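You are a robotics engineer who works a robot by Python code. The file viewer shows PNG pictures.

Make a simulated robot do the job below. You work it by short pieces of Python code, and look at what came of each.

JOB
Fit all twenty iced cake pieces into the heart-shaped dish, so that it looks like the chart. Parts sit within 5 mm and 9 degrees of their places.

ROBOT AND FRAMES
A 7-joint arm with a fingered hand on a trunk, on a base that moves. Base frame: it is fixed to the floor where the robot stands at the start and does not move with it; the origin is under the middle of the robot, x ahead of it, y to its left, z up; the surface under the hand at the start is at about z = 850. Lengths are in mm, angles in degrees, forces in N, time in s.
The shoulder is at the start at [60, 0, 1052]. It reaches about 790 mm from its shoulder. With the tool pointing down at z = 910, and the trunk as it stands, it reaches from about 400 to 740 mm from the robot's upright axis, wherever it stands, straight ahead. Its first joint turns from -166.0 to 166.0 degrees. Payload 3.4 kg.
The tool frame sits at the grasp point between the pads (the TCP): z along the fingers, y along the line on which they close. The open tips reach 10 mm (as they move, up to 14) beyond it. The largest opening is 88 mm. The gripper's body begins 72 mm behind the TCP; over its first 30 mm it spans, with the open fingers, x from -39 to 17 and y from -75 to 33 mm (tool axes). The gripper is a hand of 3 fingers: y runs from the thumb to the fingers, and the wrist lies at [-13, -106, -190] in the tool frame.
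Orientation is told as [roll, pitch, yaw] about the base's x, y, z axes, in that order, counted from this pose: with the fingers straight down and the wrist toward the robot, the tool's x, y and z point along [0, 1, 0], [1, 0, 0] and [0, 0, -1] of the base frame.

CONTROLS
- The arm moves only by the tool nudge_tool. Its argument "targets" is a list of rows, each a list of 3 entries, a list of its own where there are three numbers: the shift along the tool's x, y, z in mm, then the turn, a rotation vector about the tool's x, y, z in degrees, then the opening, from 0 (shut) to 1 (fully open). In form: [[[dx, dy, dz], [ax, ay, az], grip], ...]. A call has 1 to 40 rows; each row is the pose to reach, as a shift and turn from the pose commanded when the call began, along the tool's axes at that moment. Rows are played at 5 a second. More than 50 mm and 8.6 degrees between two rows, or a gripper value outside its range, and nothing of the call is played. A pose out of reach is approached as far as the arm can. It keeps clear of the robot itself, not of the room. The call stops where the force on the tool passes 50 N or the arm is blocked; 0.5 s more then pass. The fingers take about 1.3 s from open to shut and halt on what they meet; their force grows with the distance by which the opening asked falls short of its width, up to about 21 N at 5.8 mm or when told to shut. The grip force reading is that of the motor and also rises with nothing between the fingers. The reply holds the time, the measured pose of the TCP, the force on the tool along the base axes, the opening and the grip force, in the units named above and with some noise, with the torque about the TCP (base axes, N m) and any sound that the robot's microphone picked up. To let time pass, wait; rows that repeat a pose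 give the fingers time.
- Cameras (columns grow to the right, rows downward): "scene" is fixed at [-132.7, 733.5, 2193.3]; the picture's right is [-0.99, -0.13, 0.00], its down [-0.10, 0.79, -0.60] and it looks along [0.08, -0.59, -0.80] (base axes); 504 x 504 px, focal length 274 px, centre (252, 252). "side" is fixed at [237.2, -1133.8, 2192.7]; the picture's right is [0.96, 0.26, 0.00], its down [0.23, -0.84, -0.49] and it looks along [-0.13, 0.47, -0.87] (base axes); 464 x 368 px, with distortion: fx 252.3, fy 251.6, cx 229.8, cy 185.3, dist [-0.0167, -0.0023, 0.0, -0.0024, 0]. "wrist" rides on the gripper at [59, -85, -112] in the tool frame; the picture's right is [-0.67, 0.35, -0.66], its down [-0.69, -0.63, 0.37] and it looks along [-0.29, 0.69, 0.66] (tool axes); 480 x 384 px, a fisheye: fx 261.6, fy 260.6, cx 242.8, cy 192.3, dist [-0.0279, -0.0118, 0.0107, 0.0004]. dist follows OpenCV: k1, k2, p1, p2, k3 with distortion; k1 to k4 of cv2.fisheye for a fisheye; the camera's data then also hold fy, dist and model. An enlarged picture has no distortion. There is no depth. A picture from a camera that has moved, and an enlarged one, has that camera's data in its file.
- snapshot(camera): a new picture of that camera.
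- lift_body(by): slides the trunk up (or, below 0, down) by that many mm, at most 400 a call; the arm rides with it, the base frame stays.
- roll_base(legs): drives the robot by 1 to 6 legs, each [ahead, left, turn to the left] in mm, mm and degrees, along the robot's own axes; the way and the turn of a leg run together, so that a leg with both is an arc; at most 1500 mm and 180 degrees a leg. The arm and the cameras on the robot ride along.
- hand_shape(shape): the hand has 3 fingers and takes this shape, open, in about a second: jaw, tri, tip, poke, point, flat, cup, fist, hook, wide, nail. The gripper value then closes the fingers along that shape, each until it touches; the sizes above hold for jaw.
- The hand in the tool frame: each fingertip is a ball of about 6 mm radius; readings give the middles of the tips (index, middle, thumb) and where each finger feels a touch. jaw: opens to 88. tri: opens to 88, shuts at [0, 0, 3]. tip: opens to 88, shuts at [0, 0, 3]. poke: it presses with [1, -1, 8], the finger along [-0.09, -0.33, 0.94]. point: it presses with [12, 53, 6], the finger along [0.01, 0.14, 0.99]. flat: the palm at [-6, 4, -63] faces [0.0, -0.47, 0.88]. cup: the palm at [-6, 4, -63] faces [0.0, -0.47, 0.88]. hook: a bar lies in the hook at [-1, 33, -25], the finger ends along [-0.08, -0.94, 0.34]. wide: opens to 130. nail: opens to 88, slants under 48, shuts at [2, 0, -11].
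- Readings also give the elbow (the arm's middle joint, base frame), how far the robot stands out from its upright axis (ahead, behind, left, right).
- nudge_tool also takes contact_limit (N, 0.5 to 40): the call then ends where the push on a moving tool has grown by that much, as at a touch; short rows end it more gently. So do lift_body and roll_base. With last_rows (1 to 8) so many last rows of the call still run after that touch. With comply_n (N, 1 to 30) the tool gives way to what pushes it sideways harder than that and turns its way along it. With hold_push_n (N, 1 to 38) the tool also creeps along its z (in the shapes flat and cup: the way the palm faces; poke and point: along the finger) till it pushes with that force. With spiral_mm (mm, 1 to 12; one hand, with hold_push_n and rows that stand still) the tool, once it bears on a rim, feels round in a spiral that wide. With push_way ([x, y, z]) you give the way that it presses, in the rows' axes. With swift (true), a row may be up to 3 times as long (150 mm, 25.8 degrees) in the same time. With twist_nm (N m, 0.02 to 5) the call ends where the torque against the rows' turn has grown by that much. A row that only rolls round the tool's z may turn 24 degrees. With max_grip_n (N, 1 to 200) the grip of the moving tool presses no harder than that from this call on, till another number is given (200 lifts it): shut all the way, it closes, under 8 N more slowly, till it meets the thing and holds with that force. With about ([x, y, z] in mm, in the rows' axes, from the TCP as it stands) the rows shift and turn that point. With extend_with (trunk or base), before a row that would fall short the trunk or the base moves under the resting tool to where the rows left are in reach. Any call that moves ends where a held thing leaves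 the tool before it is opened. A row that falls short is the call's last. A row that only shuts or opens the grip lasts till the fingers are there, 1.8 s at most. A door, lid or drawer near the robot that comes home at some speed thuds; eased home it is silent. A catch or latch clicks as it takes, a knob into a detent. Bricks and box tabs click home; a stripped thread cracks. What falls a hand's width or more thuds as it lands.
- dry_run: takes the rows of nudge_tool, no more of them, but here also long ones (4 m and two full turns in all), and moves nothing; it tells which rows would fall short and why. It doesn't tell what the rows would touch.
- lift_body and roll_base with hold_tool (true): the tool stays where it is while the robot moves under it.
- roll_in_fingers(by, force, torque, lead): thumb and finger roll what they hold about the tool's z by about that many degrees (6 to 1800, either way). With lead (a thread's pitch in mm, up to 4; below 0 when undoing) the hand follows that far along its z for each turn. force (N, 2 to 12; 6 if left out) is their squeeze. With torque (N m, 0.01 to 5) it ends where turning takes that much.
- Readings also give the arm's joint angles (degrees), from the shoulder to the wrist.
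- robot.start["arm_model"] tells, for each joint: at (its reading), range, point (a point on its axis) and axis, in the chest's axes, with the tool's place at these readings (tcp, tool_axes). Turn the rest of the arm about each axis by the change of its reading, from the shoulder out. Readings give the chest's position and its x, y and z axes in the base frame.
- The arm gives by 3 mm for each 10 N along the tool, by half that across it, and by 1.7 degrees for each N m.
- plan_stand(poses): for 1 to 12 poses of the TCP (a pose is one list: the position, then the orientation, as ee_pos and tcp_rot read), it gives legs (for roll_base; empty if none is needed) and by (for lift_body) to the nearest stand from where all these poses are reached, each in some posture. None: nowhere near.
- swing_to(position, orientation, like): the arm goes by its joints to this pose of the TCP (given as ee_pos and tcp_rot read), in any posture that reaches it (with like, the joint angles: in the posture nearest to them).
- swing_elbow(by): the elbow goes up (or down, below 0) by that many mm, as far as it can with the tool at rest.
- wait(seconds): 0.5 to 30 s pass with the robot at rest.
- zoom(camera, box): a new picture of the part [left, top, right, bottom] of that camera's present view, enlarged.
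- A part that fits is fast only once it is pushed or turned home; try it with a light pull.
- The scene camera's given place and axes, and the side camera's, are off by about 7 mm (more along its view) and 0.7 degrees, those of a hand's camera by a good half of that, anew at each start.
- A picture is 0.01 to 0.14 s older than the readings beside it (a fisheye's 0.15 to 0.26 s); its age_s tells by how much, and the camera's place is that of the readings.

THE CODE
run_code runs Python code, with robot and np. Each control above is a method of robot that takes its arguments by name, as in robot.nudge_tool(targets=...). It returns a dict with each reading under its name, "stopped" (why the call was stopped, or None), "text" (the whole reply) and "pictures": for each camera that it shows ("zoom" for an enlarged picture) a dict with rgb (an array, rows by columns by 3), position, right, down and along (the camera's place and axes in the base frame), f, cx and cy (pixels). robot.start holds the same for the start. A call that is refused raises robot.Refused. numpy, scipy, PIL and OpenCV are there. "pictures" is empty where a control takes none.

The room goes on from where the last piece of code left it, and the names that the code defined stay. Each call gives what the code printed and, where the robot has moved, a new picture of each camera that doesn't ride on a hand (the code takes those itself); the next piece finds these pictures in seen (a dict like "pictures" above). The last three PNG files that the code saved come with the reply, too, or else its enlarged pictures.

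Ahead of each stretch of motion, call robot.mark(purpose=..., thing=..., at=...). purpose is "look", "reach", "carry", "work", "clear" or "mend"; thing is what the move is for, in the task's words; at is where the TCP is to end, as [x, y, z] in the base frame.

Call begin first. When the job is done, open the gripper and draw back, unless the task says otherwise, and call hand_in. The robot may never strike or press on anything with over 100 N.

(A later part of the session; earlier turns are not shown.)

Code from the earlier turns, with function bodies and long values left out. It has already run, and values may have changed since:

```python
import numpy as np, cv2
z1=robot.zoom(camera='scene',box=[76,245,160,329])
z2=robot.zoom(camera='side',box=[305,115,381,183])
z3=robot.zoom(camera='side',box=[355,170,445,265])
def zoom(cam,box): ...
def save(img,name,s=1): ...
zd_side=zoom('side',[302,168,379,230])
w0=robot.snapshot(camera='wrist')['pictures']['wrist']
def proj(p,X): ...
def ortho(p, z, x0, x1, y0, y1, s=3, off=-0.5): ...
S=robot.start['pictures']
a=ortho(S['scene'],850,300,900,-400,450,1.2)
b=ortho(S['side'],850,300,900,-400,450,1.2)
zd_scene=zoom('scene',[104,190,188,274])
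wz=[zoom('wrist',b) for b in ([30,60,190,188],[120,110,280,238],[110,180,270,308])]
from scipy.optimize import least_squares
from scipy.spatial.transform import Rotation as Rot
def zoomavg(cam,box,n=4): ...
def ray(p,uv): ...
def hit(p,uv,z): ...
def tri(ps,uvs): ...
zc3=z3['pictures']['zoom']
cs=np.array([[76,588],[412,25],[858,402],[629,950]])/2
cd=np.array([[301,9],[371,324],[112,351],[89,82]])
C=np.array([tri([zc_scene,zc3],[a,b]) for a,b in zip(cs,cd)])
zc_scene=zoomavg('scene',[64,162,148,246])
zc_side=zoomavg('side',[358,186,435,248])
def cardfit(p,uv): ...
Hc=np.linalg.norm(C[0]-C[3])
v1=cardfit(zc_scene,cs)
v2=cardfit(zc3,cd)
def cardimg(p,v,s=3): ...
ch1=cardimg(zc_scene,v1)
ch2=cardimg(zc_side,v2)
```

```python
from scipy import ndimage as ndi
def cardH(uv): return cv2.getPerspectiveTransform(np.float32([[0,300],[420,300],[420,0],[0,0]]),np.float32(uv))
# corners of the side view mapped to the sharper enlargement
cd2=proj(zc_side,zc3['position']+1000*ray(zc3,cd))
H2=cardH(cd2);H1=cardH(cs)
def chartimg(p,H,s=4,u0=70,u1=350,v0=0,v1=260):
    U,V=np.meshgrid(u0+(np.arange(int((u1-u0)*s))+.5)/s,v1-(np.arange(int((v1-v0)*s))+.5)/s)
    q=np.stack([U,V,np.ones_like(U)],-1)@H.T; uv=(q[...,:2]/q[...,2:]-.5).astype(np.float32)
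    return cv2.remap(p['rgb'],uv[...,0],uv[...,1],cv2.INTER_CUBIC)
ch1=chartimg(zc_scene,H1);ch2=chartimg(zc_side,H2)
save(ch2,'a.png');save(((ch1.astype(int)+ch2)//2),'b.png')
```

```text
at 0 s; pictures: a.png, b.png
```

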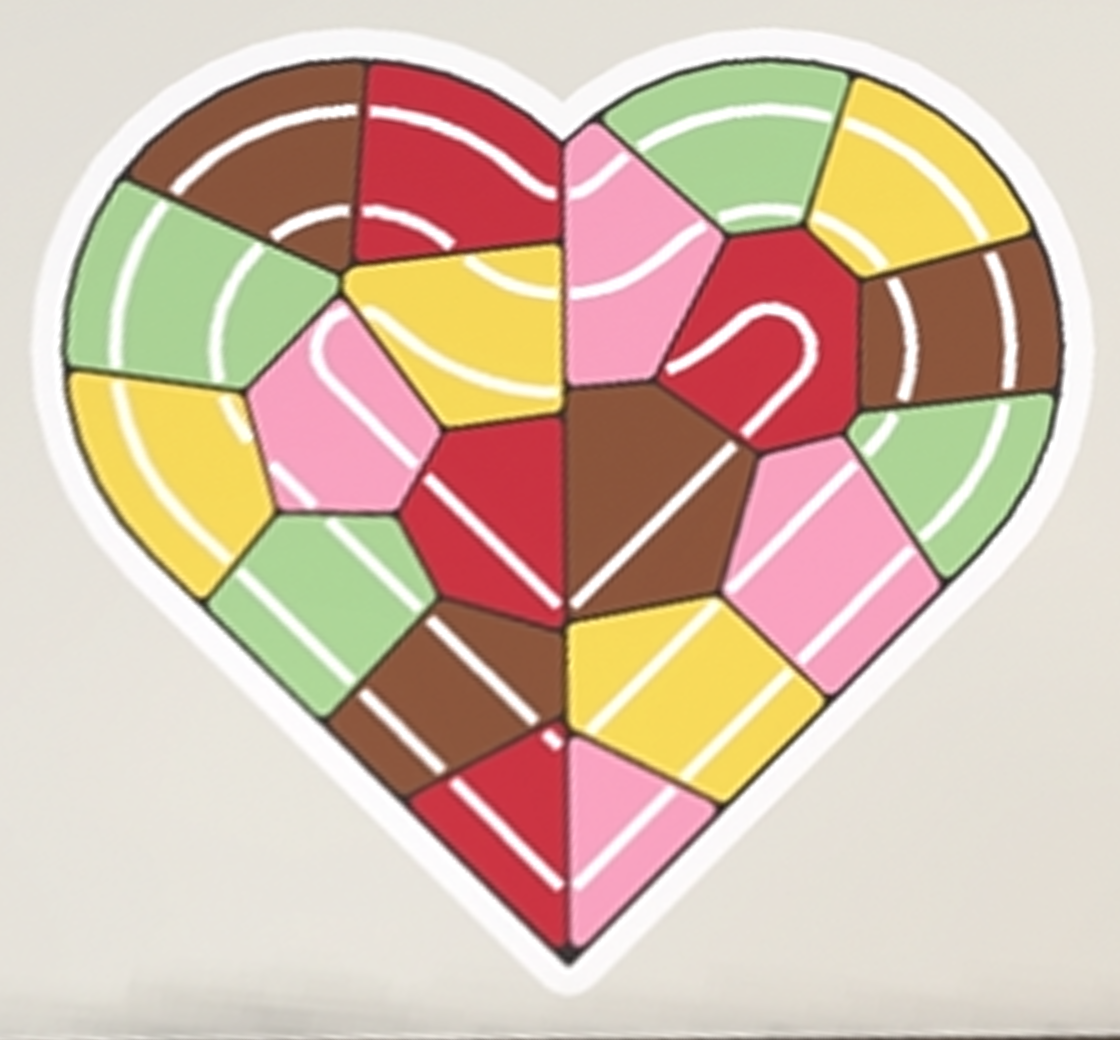

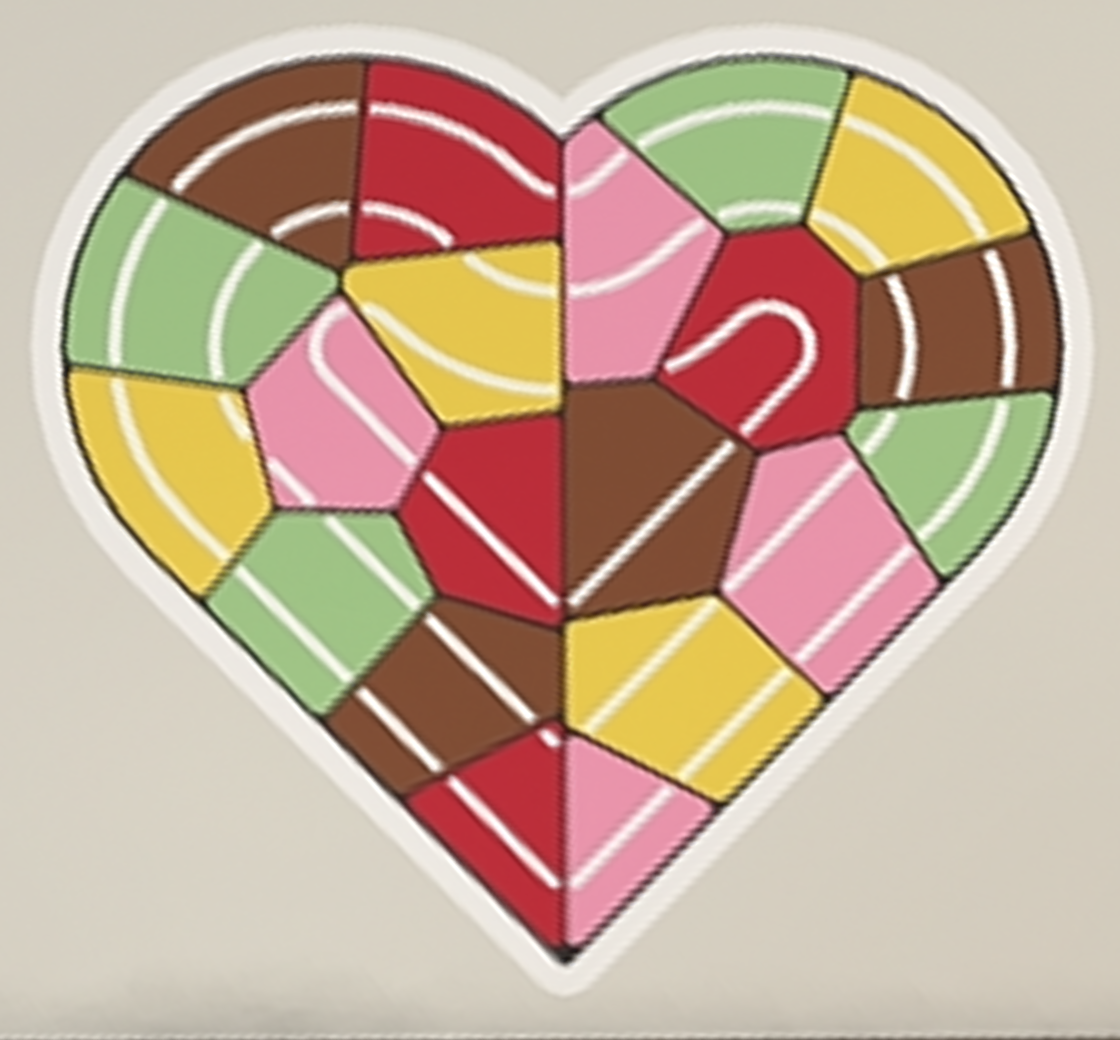

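```python
try:
    import shapely; print('shapely',shapely.__version__)
except Exception as e: print(e)
try:
    import matplotlib; print('mpl')
except Exception as e: print(e)
def heart(a,n=60):
    # origin at the tip, v up; counter-clockwise
    r=a/2;s=np.sqrt(.5);pts=[]
    for t in np.linspace(0,1,n,endpoint=False): pts.append([a*s*t,a*s*t])
    for t in np.linspace(-45,135,int(n*1.6),endpoint=False): pts.append([a*s/2+r*np.cos(np.radians(t)),1.5*a*s+r*np.sin(np.radians(t))])
    for t in np.linspace(45,225,int(n*1.6),endpoint=False): pts.append([-a*s/2+r*np.cos(np.radians(t)),1.5*a*s+r*np.sin(np.radians(t))])
    for t in np.linspace(1,0,n,endpoint=False): pts.append([-a*s*t,a*s*t])
    return np.array(pts)
def normals(P):
    t=np.roll(P,-1,0)-np.roll(P,1,0);t/=np.linalg.norm(t,axis=1,keepdims=True);return np.c_[t[:,1],-t[:,0]]
def samp(img,uv):
    uv=np.asarray(uv,float)
    if img.ndim==2: return ndi.map_coordinates(img,[uv[...,1]-.5,uv[...,0]-.5],order=1,mode='nearest')
    return np.stack([samp(img[...,k],uv) for k in range(img.shape[2])],-1)
def applyH(H,P):
    q=np.concatenate([P,np.ones_like(P[...,:1])],-1)@H.T;return q[...,:2]/q[...,2:]
A0=146.5
Hh=np.array([[4,0,566],[0,-4,965],[0,0,1.]])
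g=ch2.astype(float).max(2)
P=heart(A0);Nn=normals(P);ok=(np.linalg.norm(P,axis=1)>6)&(np.linalg.norm(P-[0,A0*2**.5],axis=1)>6)
ts=np.linspace(-3,3,61)
for it in range(3):
    prof=samp(g,applyH(Hh,P[:,None]+ts[None,:,None]*Nn[:,None]))
    d=ts[np.argmax(np.gradient(ndi.gaussian_filter1d(prof,1.5,axis=1),axis=1),1)]
    Q=applyH(Hh,P+d[:,None]*Nn)
    def f(h): 
        Hx=np.r_[h,1].reshape(3,3); return ((applyH(np.linalg.inv(Hx),Q)-P)*Nn).sum(1)[ok]
    r=least_squares(f,Hh.ravel()[:8],x_scale=[1,1,100,1,1,100,1e-4,1e-4],loss='soft_l1',f_scale=.2);Hh=np.r_[r.x,1].reshape(3,3)
    print(r.fun.std(),np.abs(r.fun).max())
print(Hh)
Vp=dict(T=(569,965),L1=(408,800),L2=(326,720),L3=(205,601),L4=(67,369),L5=(125,178),L6=(367,60),N=(563,143),R1=(601,118),R2=(852,73),R3=(1033,236),R4=(1058,392),R5=(946,582),R6=(830,699),R7=(721,807),
C1=(563,242),C2=(565,387),C3=(565,414),C4=(567,621),C5=(567,630),C6=(567,717),C7=(567,732),
A=(353,265),B=(340,274),Cc=(341,295),D=(246,391),E=(277,513),F=(399,514),G=(443,430),H=(436,600),I=(725,237),J=(806,225),K=(861,279),L=(860,411),M=(845,434),O=(757,455),P=(657,381),Q=(721,594))
V={k:applyH(np.linalg.inv(Hh),np.array(v,float)) for k,v in Vp.items()}
cells=dict(brownTL='L5 L6 A B',redT='L6 N C1 A',greenL='L4 L5 B Cc D',yellowC='B A C1 C3 G Cc',pinkCL='Cc G F E D',yellowL='L3 L4 D E',greenLL='L2 L3 E F H',redC='G C3 C5 H F',brownLL='L1 L2 H C5 C6',redTip='T L1 C6',pinkTip='T C7 R7',yellowLR='C7 C4 Q R6 R7',brownC='C4 C2 P O Q',pinkR='Q O M R5 R6',greenR='M L R4 R5',brownR='K R3 R4 L',yellowTR='J R2 R3 K',greenT='R1 R2 J I',pinkT='N R1 I P C2',redU='I J K L M O P')
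cells={k:v.split()[::-1] for k,v in cells.items()}  # ccw
outer=lambda k:k in('T','N') or (k[0] in 'LR' and len(k)==2)
edges={}
for nm,vs in cells.items():
    for a,b in zip(vs,vs[1:]+vs[:1]):
        if outer(a) and outer(b): continue
        if (a,b) in edges or (b,a) in edges: continue
        pa,pb=V[a],V[b];L=np.linalg.norm(pb-pa);t=(pb-pa)/L;n=np.array([t[1],-t[0]])
        if L<10: edges[(a,b)]=(n,n@pa);continue
        ss=np.linspace(3,L-3,25);tt=np.linspace(-2,2,41)
        prof=samp(g,applyH(Hh,pa+ss[:,None,None]*t+tt[None,:,None]*n))
        l=prof[:,:3].mean(1);rr=prof[:,-3:].mean(1)
        # dark centre: midway between the two half-way crossings
        ds=[]
        for pr,ll,r_ in zip(prof,l,rr):
            i=np.argmin(pr);m=pr[i]
            if i<3 or i>37: ds.append(np.nan);continue
            j=i
            while j>0 and pr[j]<(m+ll)/2:j-=1
            k=i
            while k<40 and pr[k]<(m+r_)/2:k+=1
            ds.append((tt[j]+tt[k])/2)
        ds=np.array(ds);o=~np.isnan(ds)
        r=least_squares(lambda v:v[0]+v[1]*ss[o]-ds[o],[0,0],loss='soft_l1',f_scale=.1)
        qa=pa+n*r.x[0];qb=pb+n*(r.x[0]+r.x[1]*L);t=(qb-qa)/np.linalg.norm(qb-qa);n=np.array([t[1],-t[0]])
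        edges[(a,b)]=(n,n@qa); print(a,b,round(r.x[0],2),round(r.x[0]+r.x[1]*L,2),round(r.fun.std(),2),end=' | ')
```

```text
No module named 'shapely'
No module named 'matplotlib'
0.110397023016291 0.34319656400820797
0.1142234224740281 0.4148698146009878
0.11623507626634737 0.3948274538412952
[[ 4.02948759e+00 -2.43596443e-02  5.68911287e+02]
 [-4.22771529e-03 -3.98739799e+00  9.69447855e+02]
 [ 2.10404686e-05  1.12681858e-05  1.00000000e+00]]
A L6 -0.43 -0.02 0.07 | L5 B -0.17 0.08 0.08 | A C1 -0.1 -0.41 0.04 | C1 N -0.19 -0.34 0.07 | D Cc -0.28 -0.69 0.04 | L4 D -0.38 0.25 0.03 | Cc G -0.54 -0.23 0.02 | G C3 0.11 -0.11 0.03 | C3 C1 0.09 0.03 0.12 | D E 0.55 -0.17 0.04 | E F -0.08 0.15 0.05 | F G -0.18 0.59 0.1 | L3 E 0.27 0.07 0.03 | H F 1.21 -0.47 0.04 | L2 H 0.24 0.43 0.04 | H C5 -0.89 0.83 0.06 | C5 C3 -0.01 -0.07 0.14 | C6 C5 -0.48 -0.57 0.05 | L1 C6 -0.74 -0.68 0.08 | T C6 -0.35 -0.29 0.15 | R7 C7 0.47 0.72 0.04 | C7 T 0.3 0.33 0.09 | R6 Q -0.23 -0.33 0.04 | Q C4 0.39 -0.12 0.03 | C4 C7 0.59 0.52 0.07 | Q O -0.75 0.28 0.05 | O P 0.41 -0.5 0.07 | P C2 -0.06 -0.55 0.05 | C2 C4 0.12 0.08 0.18 | R5 M -0.68 -0.17 0.04 | M O 0.36 0.12 0.04 | R4 L 0.62 -0.02 0.07 | R3 K 0.3 -0.56 0.09 | K L 0.14 0.29 0.04 | R2 J -0.38 0.52 0.03 | J K 0.78 0.46 0.03 | I J -0.12 0.18 0.02 | R1 I 0.87 -0.76 0.04 | P I -0.64 0.69 0.08 | N C2 0.38 0.05 0.11 |
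at 0 s; pictures: none, as the robot has not moved
```

```python
def hsd(P,a):
    # signed distance to the heart outline (negative inside), approx
    P=np.atleast_2d(P);s=np.sqrt(.5);u=np.abs(P[:,0]);v=P[:,1]
    al=(u+v)*s;pe=(u-v)*s   # along the straight side, outward
    return np.where(al<a,pe,np.hypot(u-a*s/2,v-1.5*a*s)-a/2)
V2={}
for k in V:
    es=[(e,nd) for e,nd in edges.items() if k in e and np.linalg.norm(V[e[0]]-V[e[1]])>10]
    def f(p):
        r=[nd[0]@p-nd[1] for e,nd in es]+list(0.05*(p-V[k]))
        if outer(k): r.append(5*hsd(p,A0)[0])
        if k[0]=='C' and k!='Cc' or k in 'TN': r.append(5*p[0])
        return r
    V2[k]=least_squares(f,V[k]).x
V2['T']=np.zeros(2);V2['N']=np.array([0,A0*2**.5])
def arcpts(p,q):
    # outline points from p to q counter-clockwise
    Hd=heart(A0,40);i=np.argmin(np.linalg.norm(Hd-p,axis=1));j=np.argmin(np.linalg.norm(Hd-q,axis=1))
    idx=[(i+1+k)%len(Hd) for k in range((j-i-1)%len(Hd))]
    s=np.sqrt(.5)
    return [Hd[k] for k in idx if (abs(Hd[k][0])+Hd[k][1])*s>=A0-1e-6 and np.linalg.norm(Hd[k]-p)>1 and np.linalg.norm(Hd[k]-q)>1]
cellpoly={}
for nm,vs in cells.items():
    pts=[]
    for a,b in zip(vs,vs[1:]+vs[:1]):
        pts.append(V2[a])
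        if outer(a) and outer(b): pts+=arcpts(V2[a],V2[b])
    cellpoly[nm]=np.array(pts)
def area(P): return .5*np.sum(P[:,0]*np.roll(P[:,1],-1)-P[:,1]*np.roll(P[:,0],-1))
def centroid(P):
    c=P[:,0]*np.roll(P[:,1],-1)-P[:,1]*np.roll(P[:,0],-1);return ((P+np.roll(P,-1,0))*c[:,None]).sum(0)/(6*area(P))
def clip(P,n,d):
    out=[]
    for a,b in zip(P,np.roll(P,-1,0)):
        da,db=a@n-d,b@n-d
        if da<=0: out.append(a)
        if da*db<0: out.append(a+(b-a)*da/(da-db))
    return np.array(out)
def enorm(P):
    t=np.roll(P,-1,0)-P;L=np.linalg.norm(t,axis=1);t=t/np.maximum(L[:,None],1e-9);return np.c_[t[:,1],-t[:,0]],L
def inset(P,g):
    n,L=enorm(P);Q=P.copy()
    for ni,pi,l in zip(n,P,L):
        if l>1e-6: Q=clip(Q,ni,ni@pi-g)
    keep=np.linalg.norm(np.roll(Q,-1,0)-Q,axis=1)>1e-4
    return Q[keep]
def rounded(P,r,step=1.5):
    # outline points and normals of P grown by r
    n,L=enorm(P);pts=[];ns=[]
    for i in range(len(P)):
        a0=np.arctan2(*n[i-1][::-1]);a1=np.arctan2(*n[i][::-1]);da=(a1-a0+np.pi)%(2*np.pi)-np.pi
        k=int(da/0.35)
        for a in (a0+da*(np.arange(k)+.5)/k if k>0 else []):
            m=np.array([np.cos(a),np.sin(a)]);pts.append(P[i]+r*m);ns.append(m)
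        k=max(1,int(round(L[i]/step)))
        for t in (np.arange(k)+.5)/k: pts.append(P[i]+(P[(i+1)%len(P)]-P[i])*t+r*n[i]);ns.append(n[i])
    return np.array(pts),np.array(ns)
names=list(cells)
print({k:round(area(v)) for k,v in cellpoly.items()})
im=ch2.copy()
for nm in names:
    p,_=rounded(inset(cellpoly[nm],2.5),2)
    cv2.polylines(im,[np.int32((applyH(Hh,p)-.5)*16)],True,(0,0,255),1,cv2.LINE_AA,4)
    cv2.putText(im,nm,tuple(np.int32(applyH(Hh,centroid(cellpoly[nm])))-[35,0]),0,.6,(0,0,0),2)
save(im,'a.png')
zt_scene=zoomavg('scene',[76,245,160,329]);zt_side=zoomavg('side',[305,118,382,180])
box=(510,900,-170,290)
a=ortho(zt_scene,885,*box,s=2);b=ortho(zt_side,885,*box,s=2);c=ortho(w0,885,*box,s=2,off=0)
save(np.vstack([a,b]),'b.png');save(c,'c.png')
```

```text
{'brownTL': 2027, 'redT': 2128, 'greenL': 2438, 'yellowC': 1956, 'pinkCL': 1782, 'yellowL': 1983, 'greenLL': 1914, 'redC': 1719, 'brownLL': 1861, 'redTip': 1347, 'pinkTip': 1207, 'yellowLR': 2310, 'brownC': 2260, 'pinkR': 2279, 'greenR': 1539, 'brownR': 1814, 'yellowTR': 1855, 'greenT': 1887, 'pinkT': 1897, 'redU': 2109}
at 0 s; pictures: a.png, b.png, c.png
```

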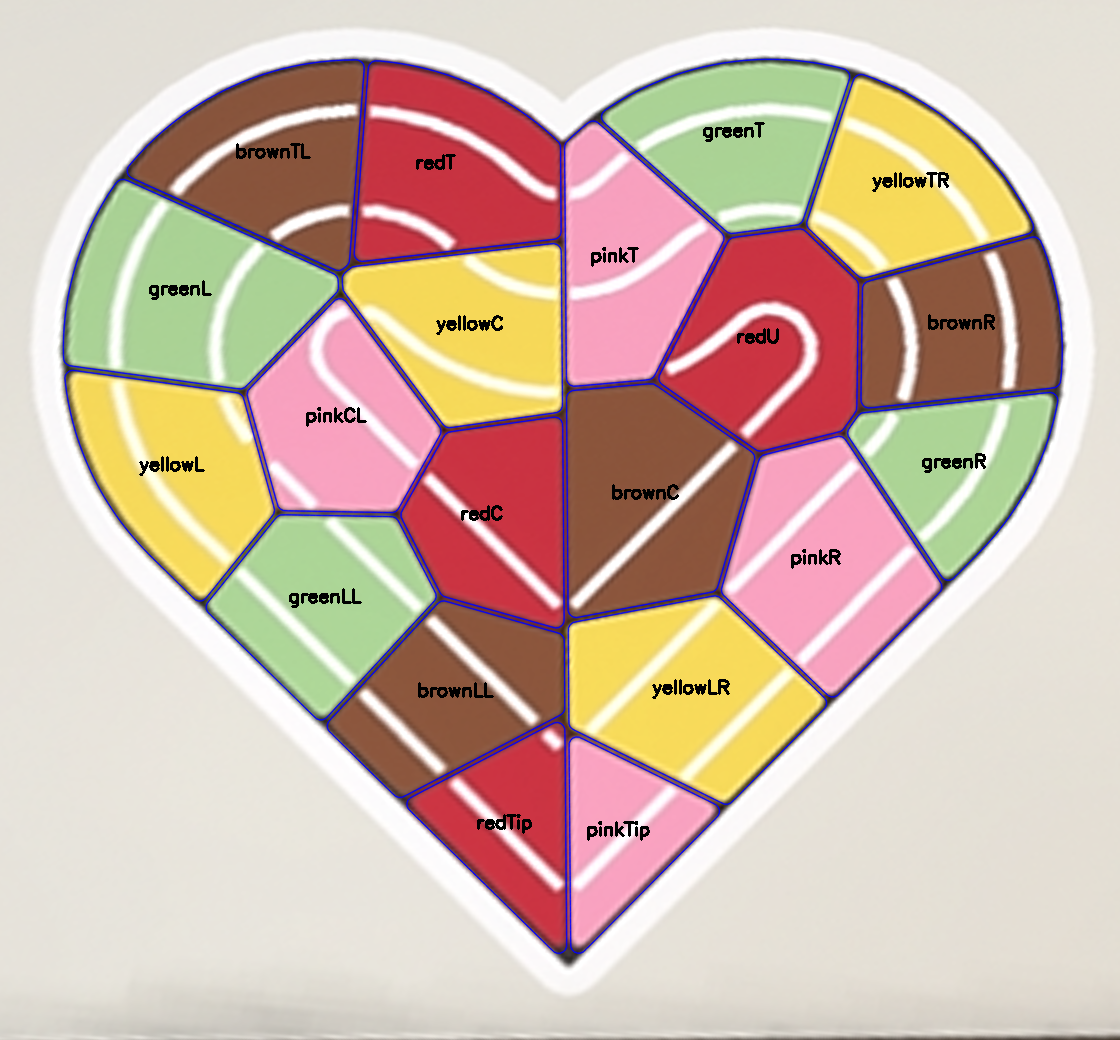

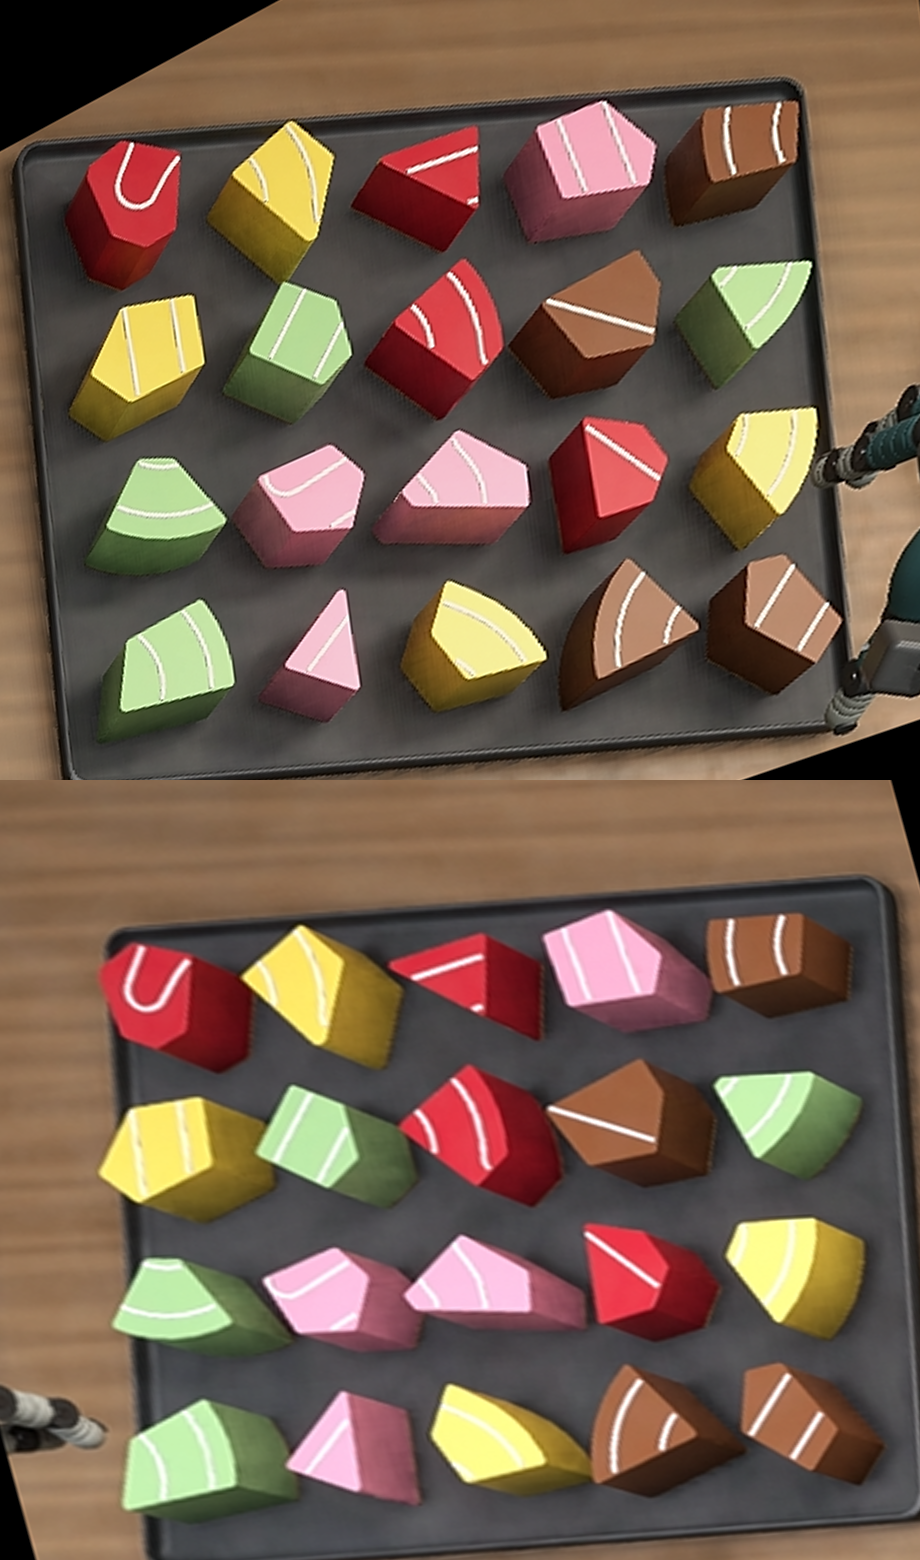

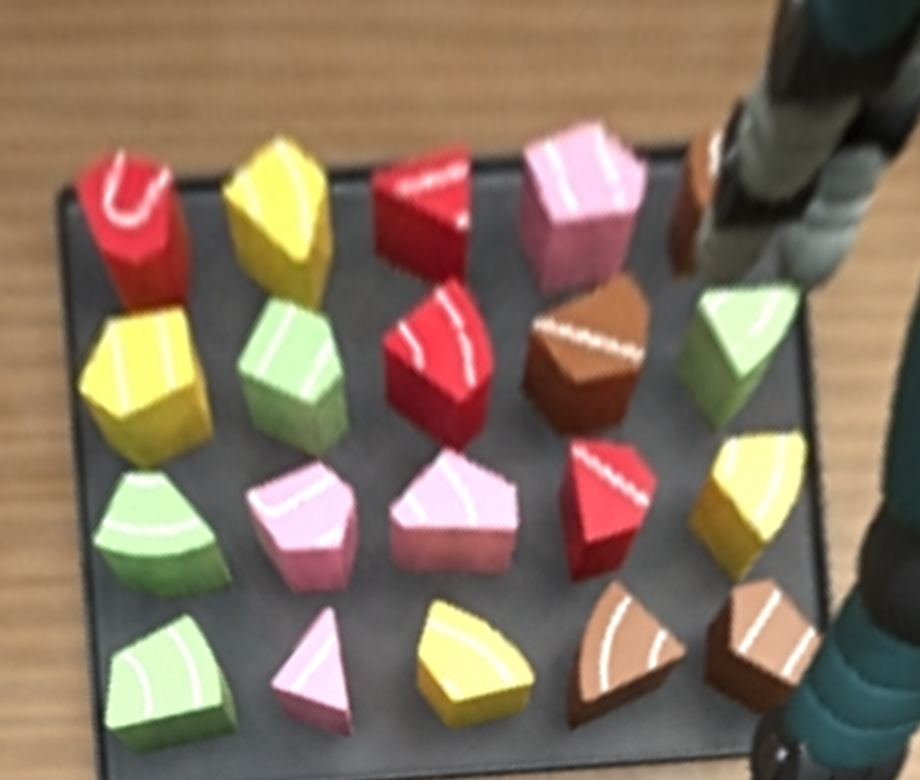

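```python
grid=[['redU','yellowC','redTip','pinkR','brownR'],['yellowLR','greenLL','redT','brownC','greenR'],['greenT','pinkCL','pinkT','redC','yellowTR'],['greenL','pinkTip','yellowL','brownTL','brownLL']]
gpx=[[(138,195),(288,180),(440,165),(595,145),(750,138)],[(152,345),(302,332),(452,322),(612,308),(765,298)],[(163,500),(312,488),(465,477),(622,466),(775,450)],[(175,660),(328,648),(485,638),(640,615),(788,607)]]
cen={k:centroid(v) for k,v in cellpoly.items()}
def R2(a): 
    a=np.radians(a);return np.array([[np.cos(a),-np.sin(a)],[np.sin(a),np.cos(a)]])
oa=ortho(zt_scene,885,*box,s=2).astype(float)
def w2o(P,box=box,s=2): return np.stack([(box[3]-P[...,1])*s,(box[1]-P[...,0])*s],-1)
def inside(P,X):
    n,L=enorm(P);return ((X[...,None,:]*n).sum(-1)-(P*n).sum(-1)).max(-1)
pose0={}
gm=np.linalg.norm(np.stack([ndi.gaussian_gradient_magnitude(oa[...,k],1.5) for k in range(3)],-1),axis=-1)
for row,pr in zip(grid,gpx):
    for nm,(u,v) in zip(row,pr):
        P=cellpoly[nm]-cen[nm]
        X=np.stack(np.meshgrid(np.arange(-45,45,1.5),np.arange(-45,45,1.5)),-1).reshape(-1,2);X=X[inside(P,X)<-2]
        T=samp(ndi.gaussian_filter(ch2.astype(float),(3,3,0)),applyH(Hh,X+cen[nm]))
        T=T.min(1);T-=T.mean();T/=np.linalg.norm(T)
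        ob=ndi.gaussian_filter(oa.min(2),1.5)
        E,_=rounded(inset(P,3),2)
        c0=np.array([box[1]-v/2,box[3]-u/2]);best=(-9,)
        for th in range(0,360,4):
            Xr=X@R2(th).T;Er=E@R2(th).T
            D=np.stack(np.meshgrid(np.arange(-4,4.1,1),np.arange(-4,4.1,1)),-1).reshape(-1,2)+c0
            I=samp(ob,w2o(Xr[None]+D[:,None]));I-=I.mean(1,keepdims=True);sc=I@T/np.linalg.norm(I,axis=1)
            sc=sc+np.minimum(samp(gm,w2o(Er[None]+D[:,None])),10).mean(1)/10
            i=np.argmax(sc)
            if sc[i]>best[0]: best=(sc[i],D[i],th)
        pose0[nm]=np.r_[best[1],best[2]];print(nm,round(best[0],2),pose0[nm])
im=oa.astype(np.uint8).copy()
for nm in names:
    E,_=rounded(inset(cellpoly[nm]-cen[nm],2.5),2);p=pose0[nm]
    cv2.polylines(im,[np.int32((w2o(E@R2(p[2]).T+p[:2])-.5)*16)],True,(0,255,255),1,cv2.LINE_AA,4)
save(im,'a.png',1.5)
```

```text
redU 1.94 [805.5 221.  112. ]
yellowC 1.91 [810. 144.  40.]
redTip 1.93 [818.5  68.  156. ]
pinkR 1.84 [824.5  -8.5 156. ]
brownR 1.92 [831. -85.  88.]
yellowLR 1.91 [726.5 214.  324. ]
greenLL 1.83 [733. 138. 200.]
redT 1.93 [740.  61. 228.]
brownC 1.91 [746. -15. 208.]
greenR 1.84 [752.  -91.5 268. ]
greenT 1.86 [648.  208.5  84. ]
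pinkCL 1.8 [655. 132. 348.]
pinkT 1.59 [661.5  55.5   0. ]
redC 1.95 [668. -22. 100.]
yellowTR 1.76 [674.  -98.5 204. ]
greenL 1.79 [570.  201.5 128. ]
pinkTip 1.78 [577. 125. 100.]
yellowL 1.76 [583.   48.5 112. ]
brownTL 1.86 [589.5 -28.  320. ]
brownLL 1.87 [ 596.5 -105.    16. ]
at 0 s; pictures: a.png
```

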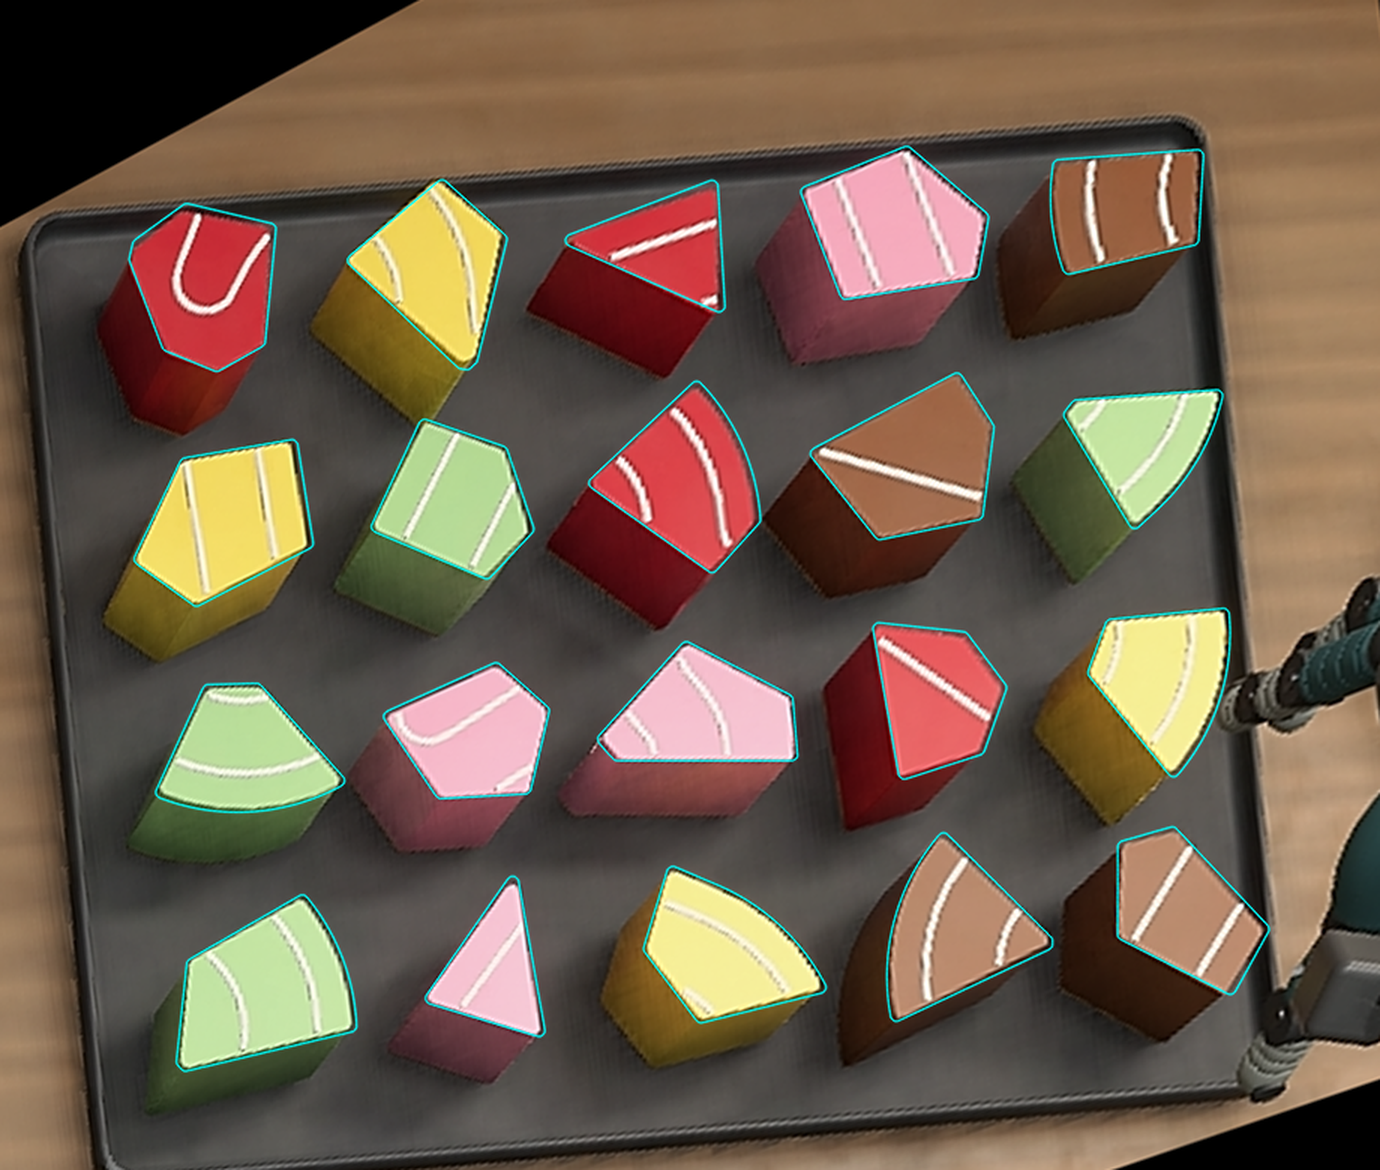

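```python
zr1=zoom('scene',[150,220,310,380]);zr2=zoom('side',[190,90,350,220])
zf1=zoomavg('scene',[120,215,180,275]);zf2=zoomavg('side',[290,80,350,128])
save(zr1['rgb'],'a.png',2);save(zr2['rgb'],'b.png',2)
def RT(rpy):
    R0=np.array([[0,1,0],[1,0,0],[0,0,-1.]]).T
    return Rot.from_euler('xyz',rpy,degrees=True).as_matrix()@R0
st=robot.start
tips=np.array(st['ee_pos'])+np.array(st['fingertips'])@RT(st['tcp_rot']).T
ims=[]
for z in (zf1,zf2):
    im=cv2.resize(z['rgb'],None,fx=2,fy=2,interpolation=cv2.INTER_CUBIC)
    for t in tips: cv2.circle(im,tuple(np.int32(proj(z,t)*2)),3,(255,0,255),-1)
    print(proj(z,tips)*2,im.shape);ims.append(im)
Hm=max(i.shape[0] for i in ims)
save(np.hstack([np.pad(i,((0,Hm-i.shape[0]),(0,0),(0,0))) for i in ims]),'c.png')
```

```text
[[330.37392973 680.3335738 ]
 [343.74044401 641.88089214]
 [663.54690547 700.51610108]] (1008, 1008, 3)
[[589.79283178 606.49845919]
 [590.97493449 636.86689056]
 [327.21023498 564.5656066 ]] (748, 928, 3)
at 0 s; pictures: a.png, b.png, c.png
```

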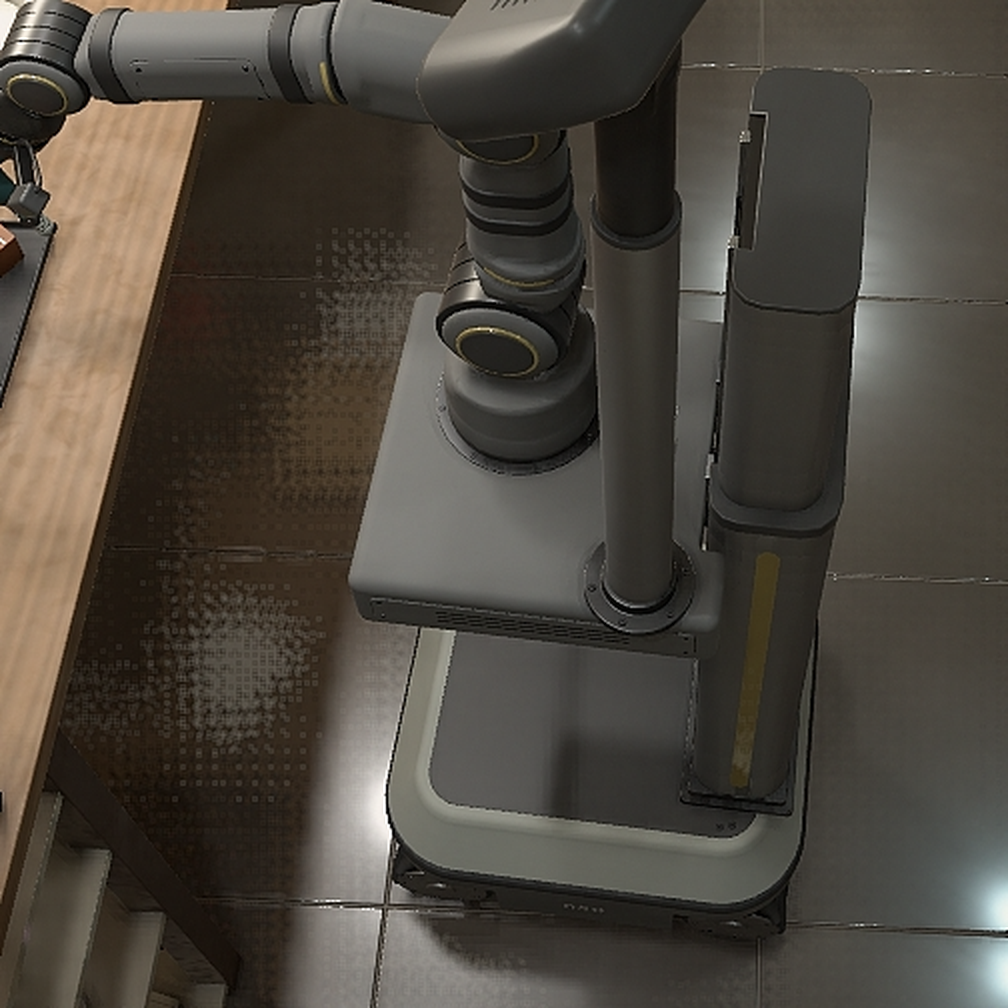

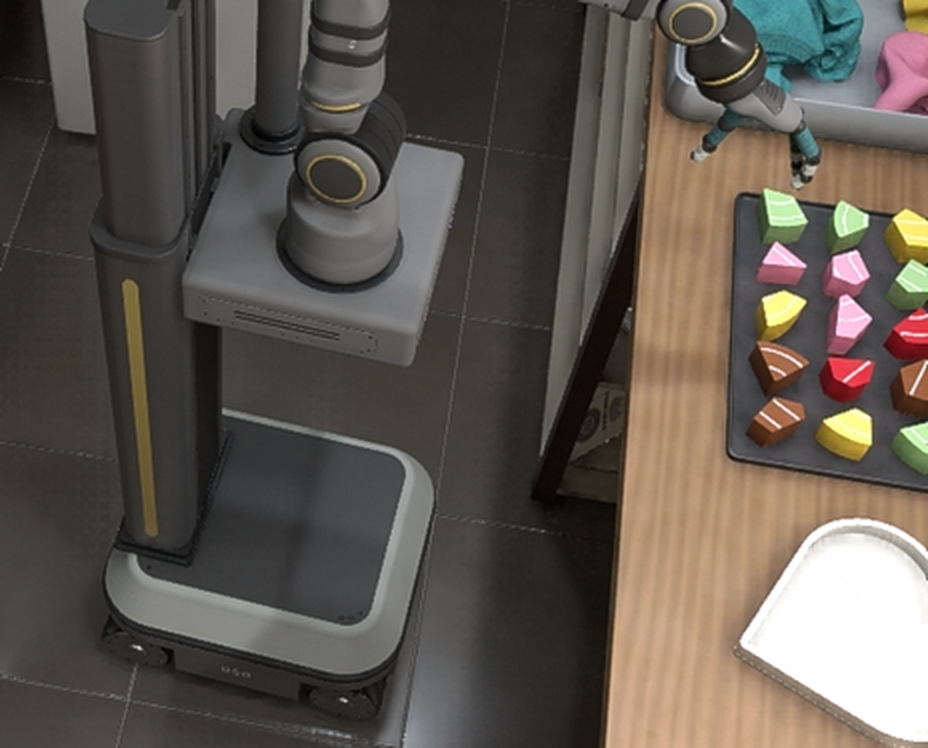

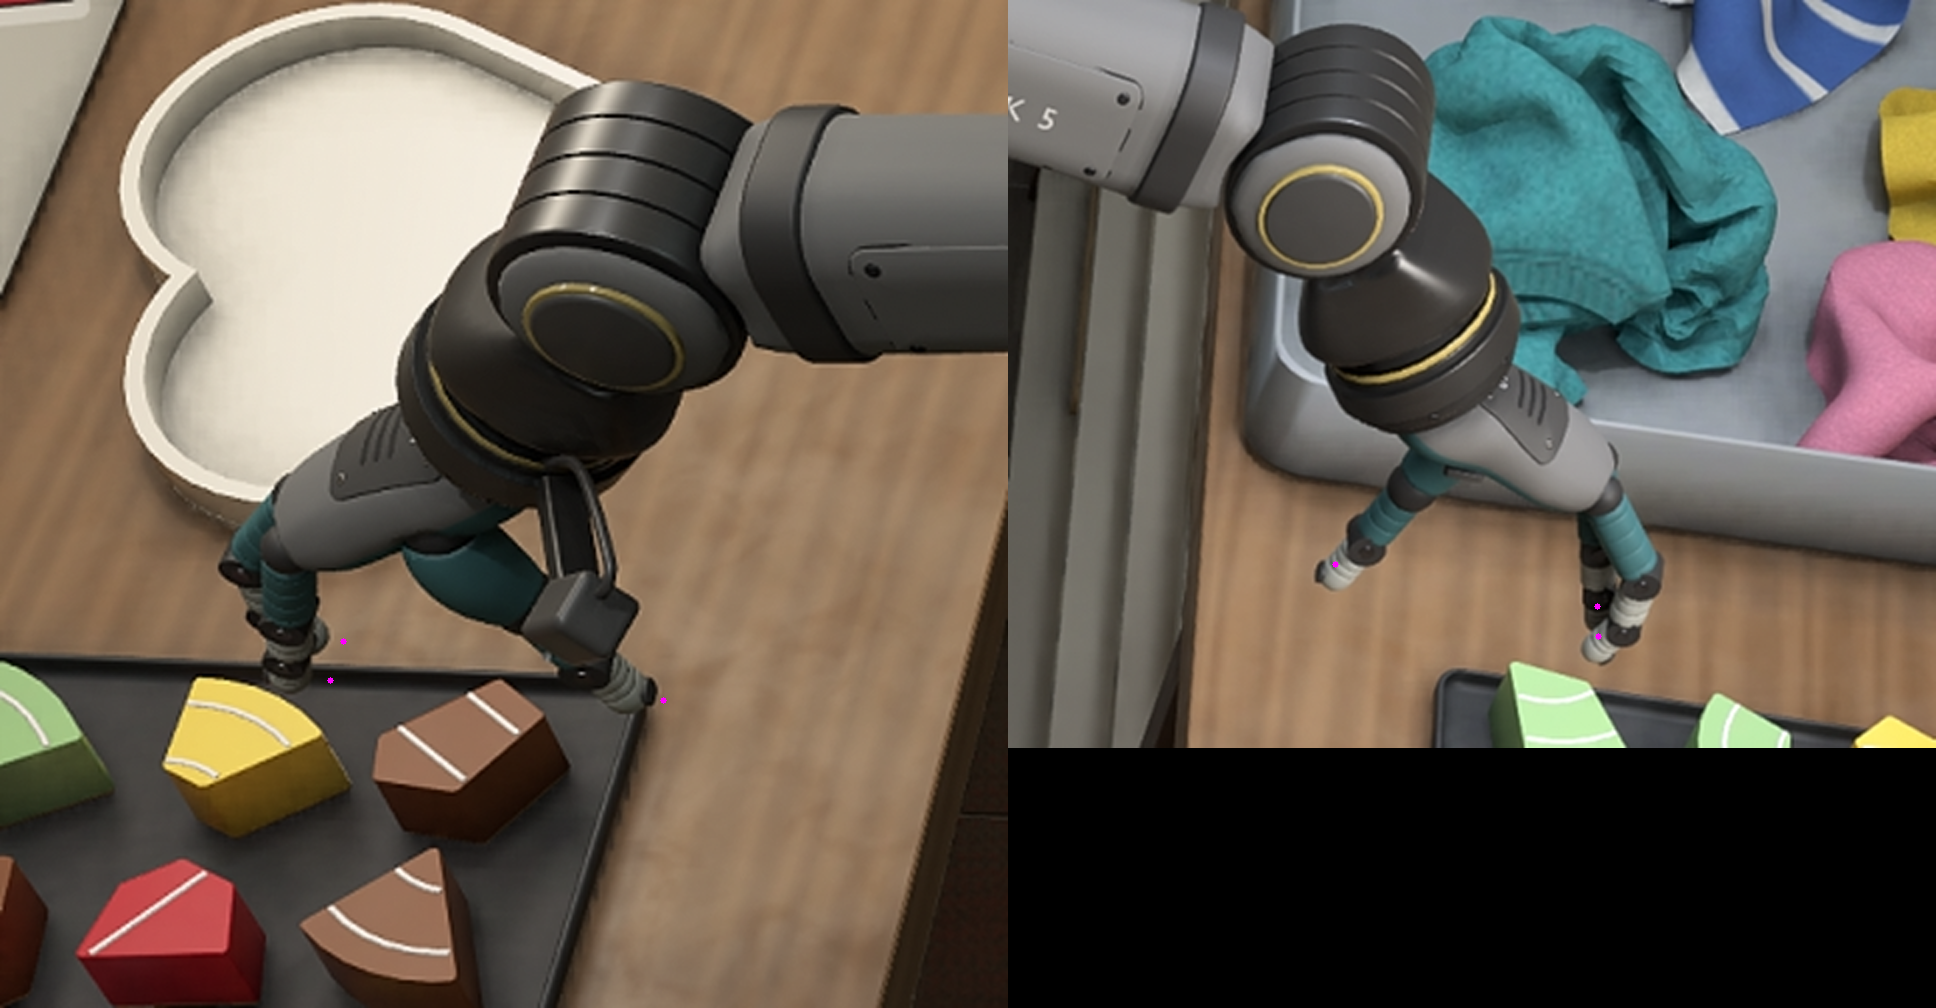

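```python
def corr(p,c):
    q=dict(p);R=np.array([p['right'],p['down'],p['along']]);U,_,Vt=np.linalg.svd(R);R=U@Vt
    q['position']=p['position']+R.T@c[:3];R=Rot.from_rotvec(np.radians(c[3:6])).as_matrix()@R
    q['right'],q['down'],q['along']=R;return q
def zoomat(cam,X,half,base=None,n=1):
    p=base if base is not None else S[cam]
    u,v=proj(p,X);H_,W_=p['rgb'].shape[:2];hv=half if cam!='side' else half*0.8
    l=int(np.clip(u-half,0,W_-2*half));t=int(np.clip(v-hv,0,H_-2*hv))
    z=zoomavg(cam,[l,t,l+int(2*half),t+int(2*hv)],n);z['cam']=cam;return z
wt=[]
for x,y in [(610,170),(620,60),(630,-60),(770,180),(780,70),(790,-50),(700,120),(700,0)]:
    wt.append(zoomat('wrist',[x,y,875],48,w0,2))
zt_scene['cam']='scene';zt_side['cam']='side';zd_side=zoomavg('side',[302,168,379,230]);zd_side['cam']='side';zd_scene=zoomavg('scene',[104,190,188,274]);zd_scene['cam']='scene'
def mosaic(ps,z,box,s,cc=None):
    acc=0;wsum=0
    for p in ps:
        q=corr(p,cc[p['cam']]) if cc else p
        o=ortho(q,z,*box,s=s).astype(float);m=dict(q);h,w=p['rgb'].shape[:2]
        yy,xx=np.mgrid[:h,:w];m['rgb']=(np.minimum(np.minimum(xx,w-1-xx),np.minimum(yy,h-1-yy))**2*1.).astype(np.float32)
        wv=np.maximum(ortho(m,z,*box,s=s),0)[...,None];acc=acc+o*wv;wsum=wsum+wv
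    return (acc/np.maximum(wsum,1e-6)).clip(0,255)
ow=mosaic(wt,885,box,2);save(ow,'a.png',1.5)
def match(o,nm,c0,ths,rad,box=box):
    P=cellpoly[nm]-cen[nm]
    X=np.stack(np.meshgrid(np.arange(-45,45,1.5),np.arange(-45,45,1.5)),-1).reshape(-1,2);X=X[inside(P,X)<-2]
    T=samp(chb,applyH(Hh,X+cen[nm]));T-=T.mean();T/=np.linalg.norm(T)
    ob=ndi.gaussian_filter(o.min(2),1.5);gm=np.linalg.norm(np.stack([ndi.gaussian_gradient_magnitude(o[...,k],1.5) for k in range(3)],-1),axis=-1)
    E,_=rounded(inset(P,3.2),2);best=(-9,)
    for th in ths:
        Xr=X@R2(th).T;Er=E@R2(th).T
        D=np.stack(np.meshgrid(np.arange(-rad,rad+.1,1),np.arange(-rad,rad+.1,1)),-1).reshape(-1,2)+c0
        I=samp(ob,w2o(Xr[None]+D[:,None],box));I-=I.mean(1,keepdims=True);sc=I@T/(np.linalg.norm(I,axis=1)+1e-6)
        sc=sc+np.minimum(samp(gm,w2o(Er[None]+D[:,None],box)),10).mean(1)/10
        i=np.argmax(sc)
        if sc[i]>best[0]: best=(sc[i],D[i],th)
    return best
chb=ndi.gaussian_filter(ch2.astype(float).min(2),3)
ob_=ortho(zt_side,885,*box,s=2).astype(float)
m_side={};m_wr={}
for nm in names:
    p=pose0[nm]
    m_side[nm]=match(ob_,nm,p[:2]+[-10,0],p[2]+np.arange(-4,5,2),10);m_wr[nm]=match(ow,nm,p[:2]+[-10,3],p[2]+np.arange(-4,5,2),10)
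    print(nm,round(m_side[nm][0],2),m_side[nm][1]-p[:2],m_side[nm][2]-p[2],'|',round(m_wr[nm][0],2),m_wr[nm][1]-p[:2],m_wr[nm][2]-p[2])
```

```text
brownTL 1.93 [-13.   2.] 0.0 | 1.89 [-12.   6.] 2.0
redT 1.94 [-14.  -2.] -2.0 | 1.95 [-11.   4.] -2.0
greenL 1.81 [-10.  -1.] -2.0 | 1.51 [-8.  6.] -2.0
yellowC 1.89 [-11.  -3.] 0.0 | 1.94 [-7.  4.] 2.0
pinkCL 1.78 [-11.  -2.] 0.0 | 1.7 [-9.  4.] 0.0
yellowL 1.89 [-12.   0.] 0.0 | 1.85 [-10.   5.] 0.0
greenLL 1.78 [-12.  -2.] -2.0 | 1.86 [-9.  4.] -2.0
redC 1.97 [-14.   0.] -2.0 | 1.97 [-12.   5.] -2.0
brownLL 1.94 [-15.   3.] -4.0 | 1.58 [-13.   6.] -4.0
redTip 1.95 [-14.  -2.] -4.0 | 1.96 [-10.   4.] -4.0
pinkTip 1.84 [-11.   0.] -2.0 | 1.69 [-10.   6.] -2.0
yellowLR 1.93 [-11.  -3.] 0.0 | 1.93 [-7.  5.] 0.0
brownC 1.97 [-14.  -2.] 0.0 | 1.99 [-11.   4.] 0.0
pinkR 1.74 [-14.  -2.] 0.0 | 1.74 [-12.   3.] -2.0
greenR 1.82 [-14.  -1.] 0.0 | 1.62 [-13.   4.] -2.0
brownR 1.89 [-16.  -1.] 0.0 | 0.9 [-13.   4.] 2.0
yellowTR 1.89 [-14.   1.] -2.0 | 1.77 [-13.   5.] -2.0
greenT 1.86 [-10.  -3.] -2.0 | 1.88 [-8.  5.] -2.0
pinkT 1.67 [-12.  -1.] -2.0 | 1.48 [-10.   4.] -2.0
redU 1.94 [-11.  -5.] 0.0 | 1.95 [-8.  3.] 4.0
at 0 s; pictures: a.png
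```

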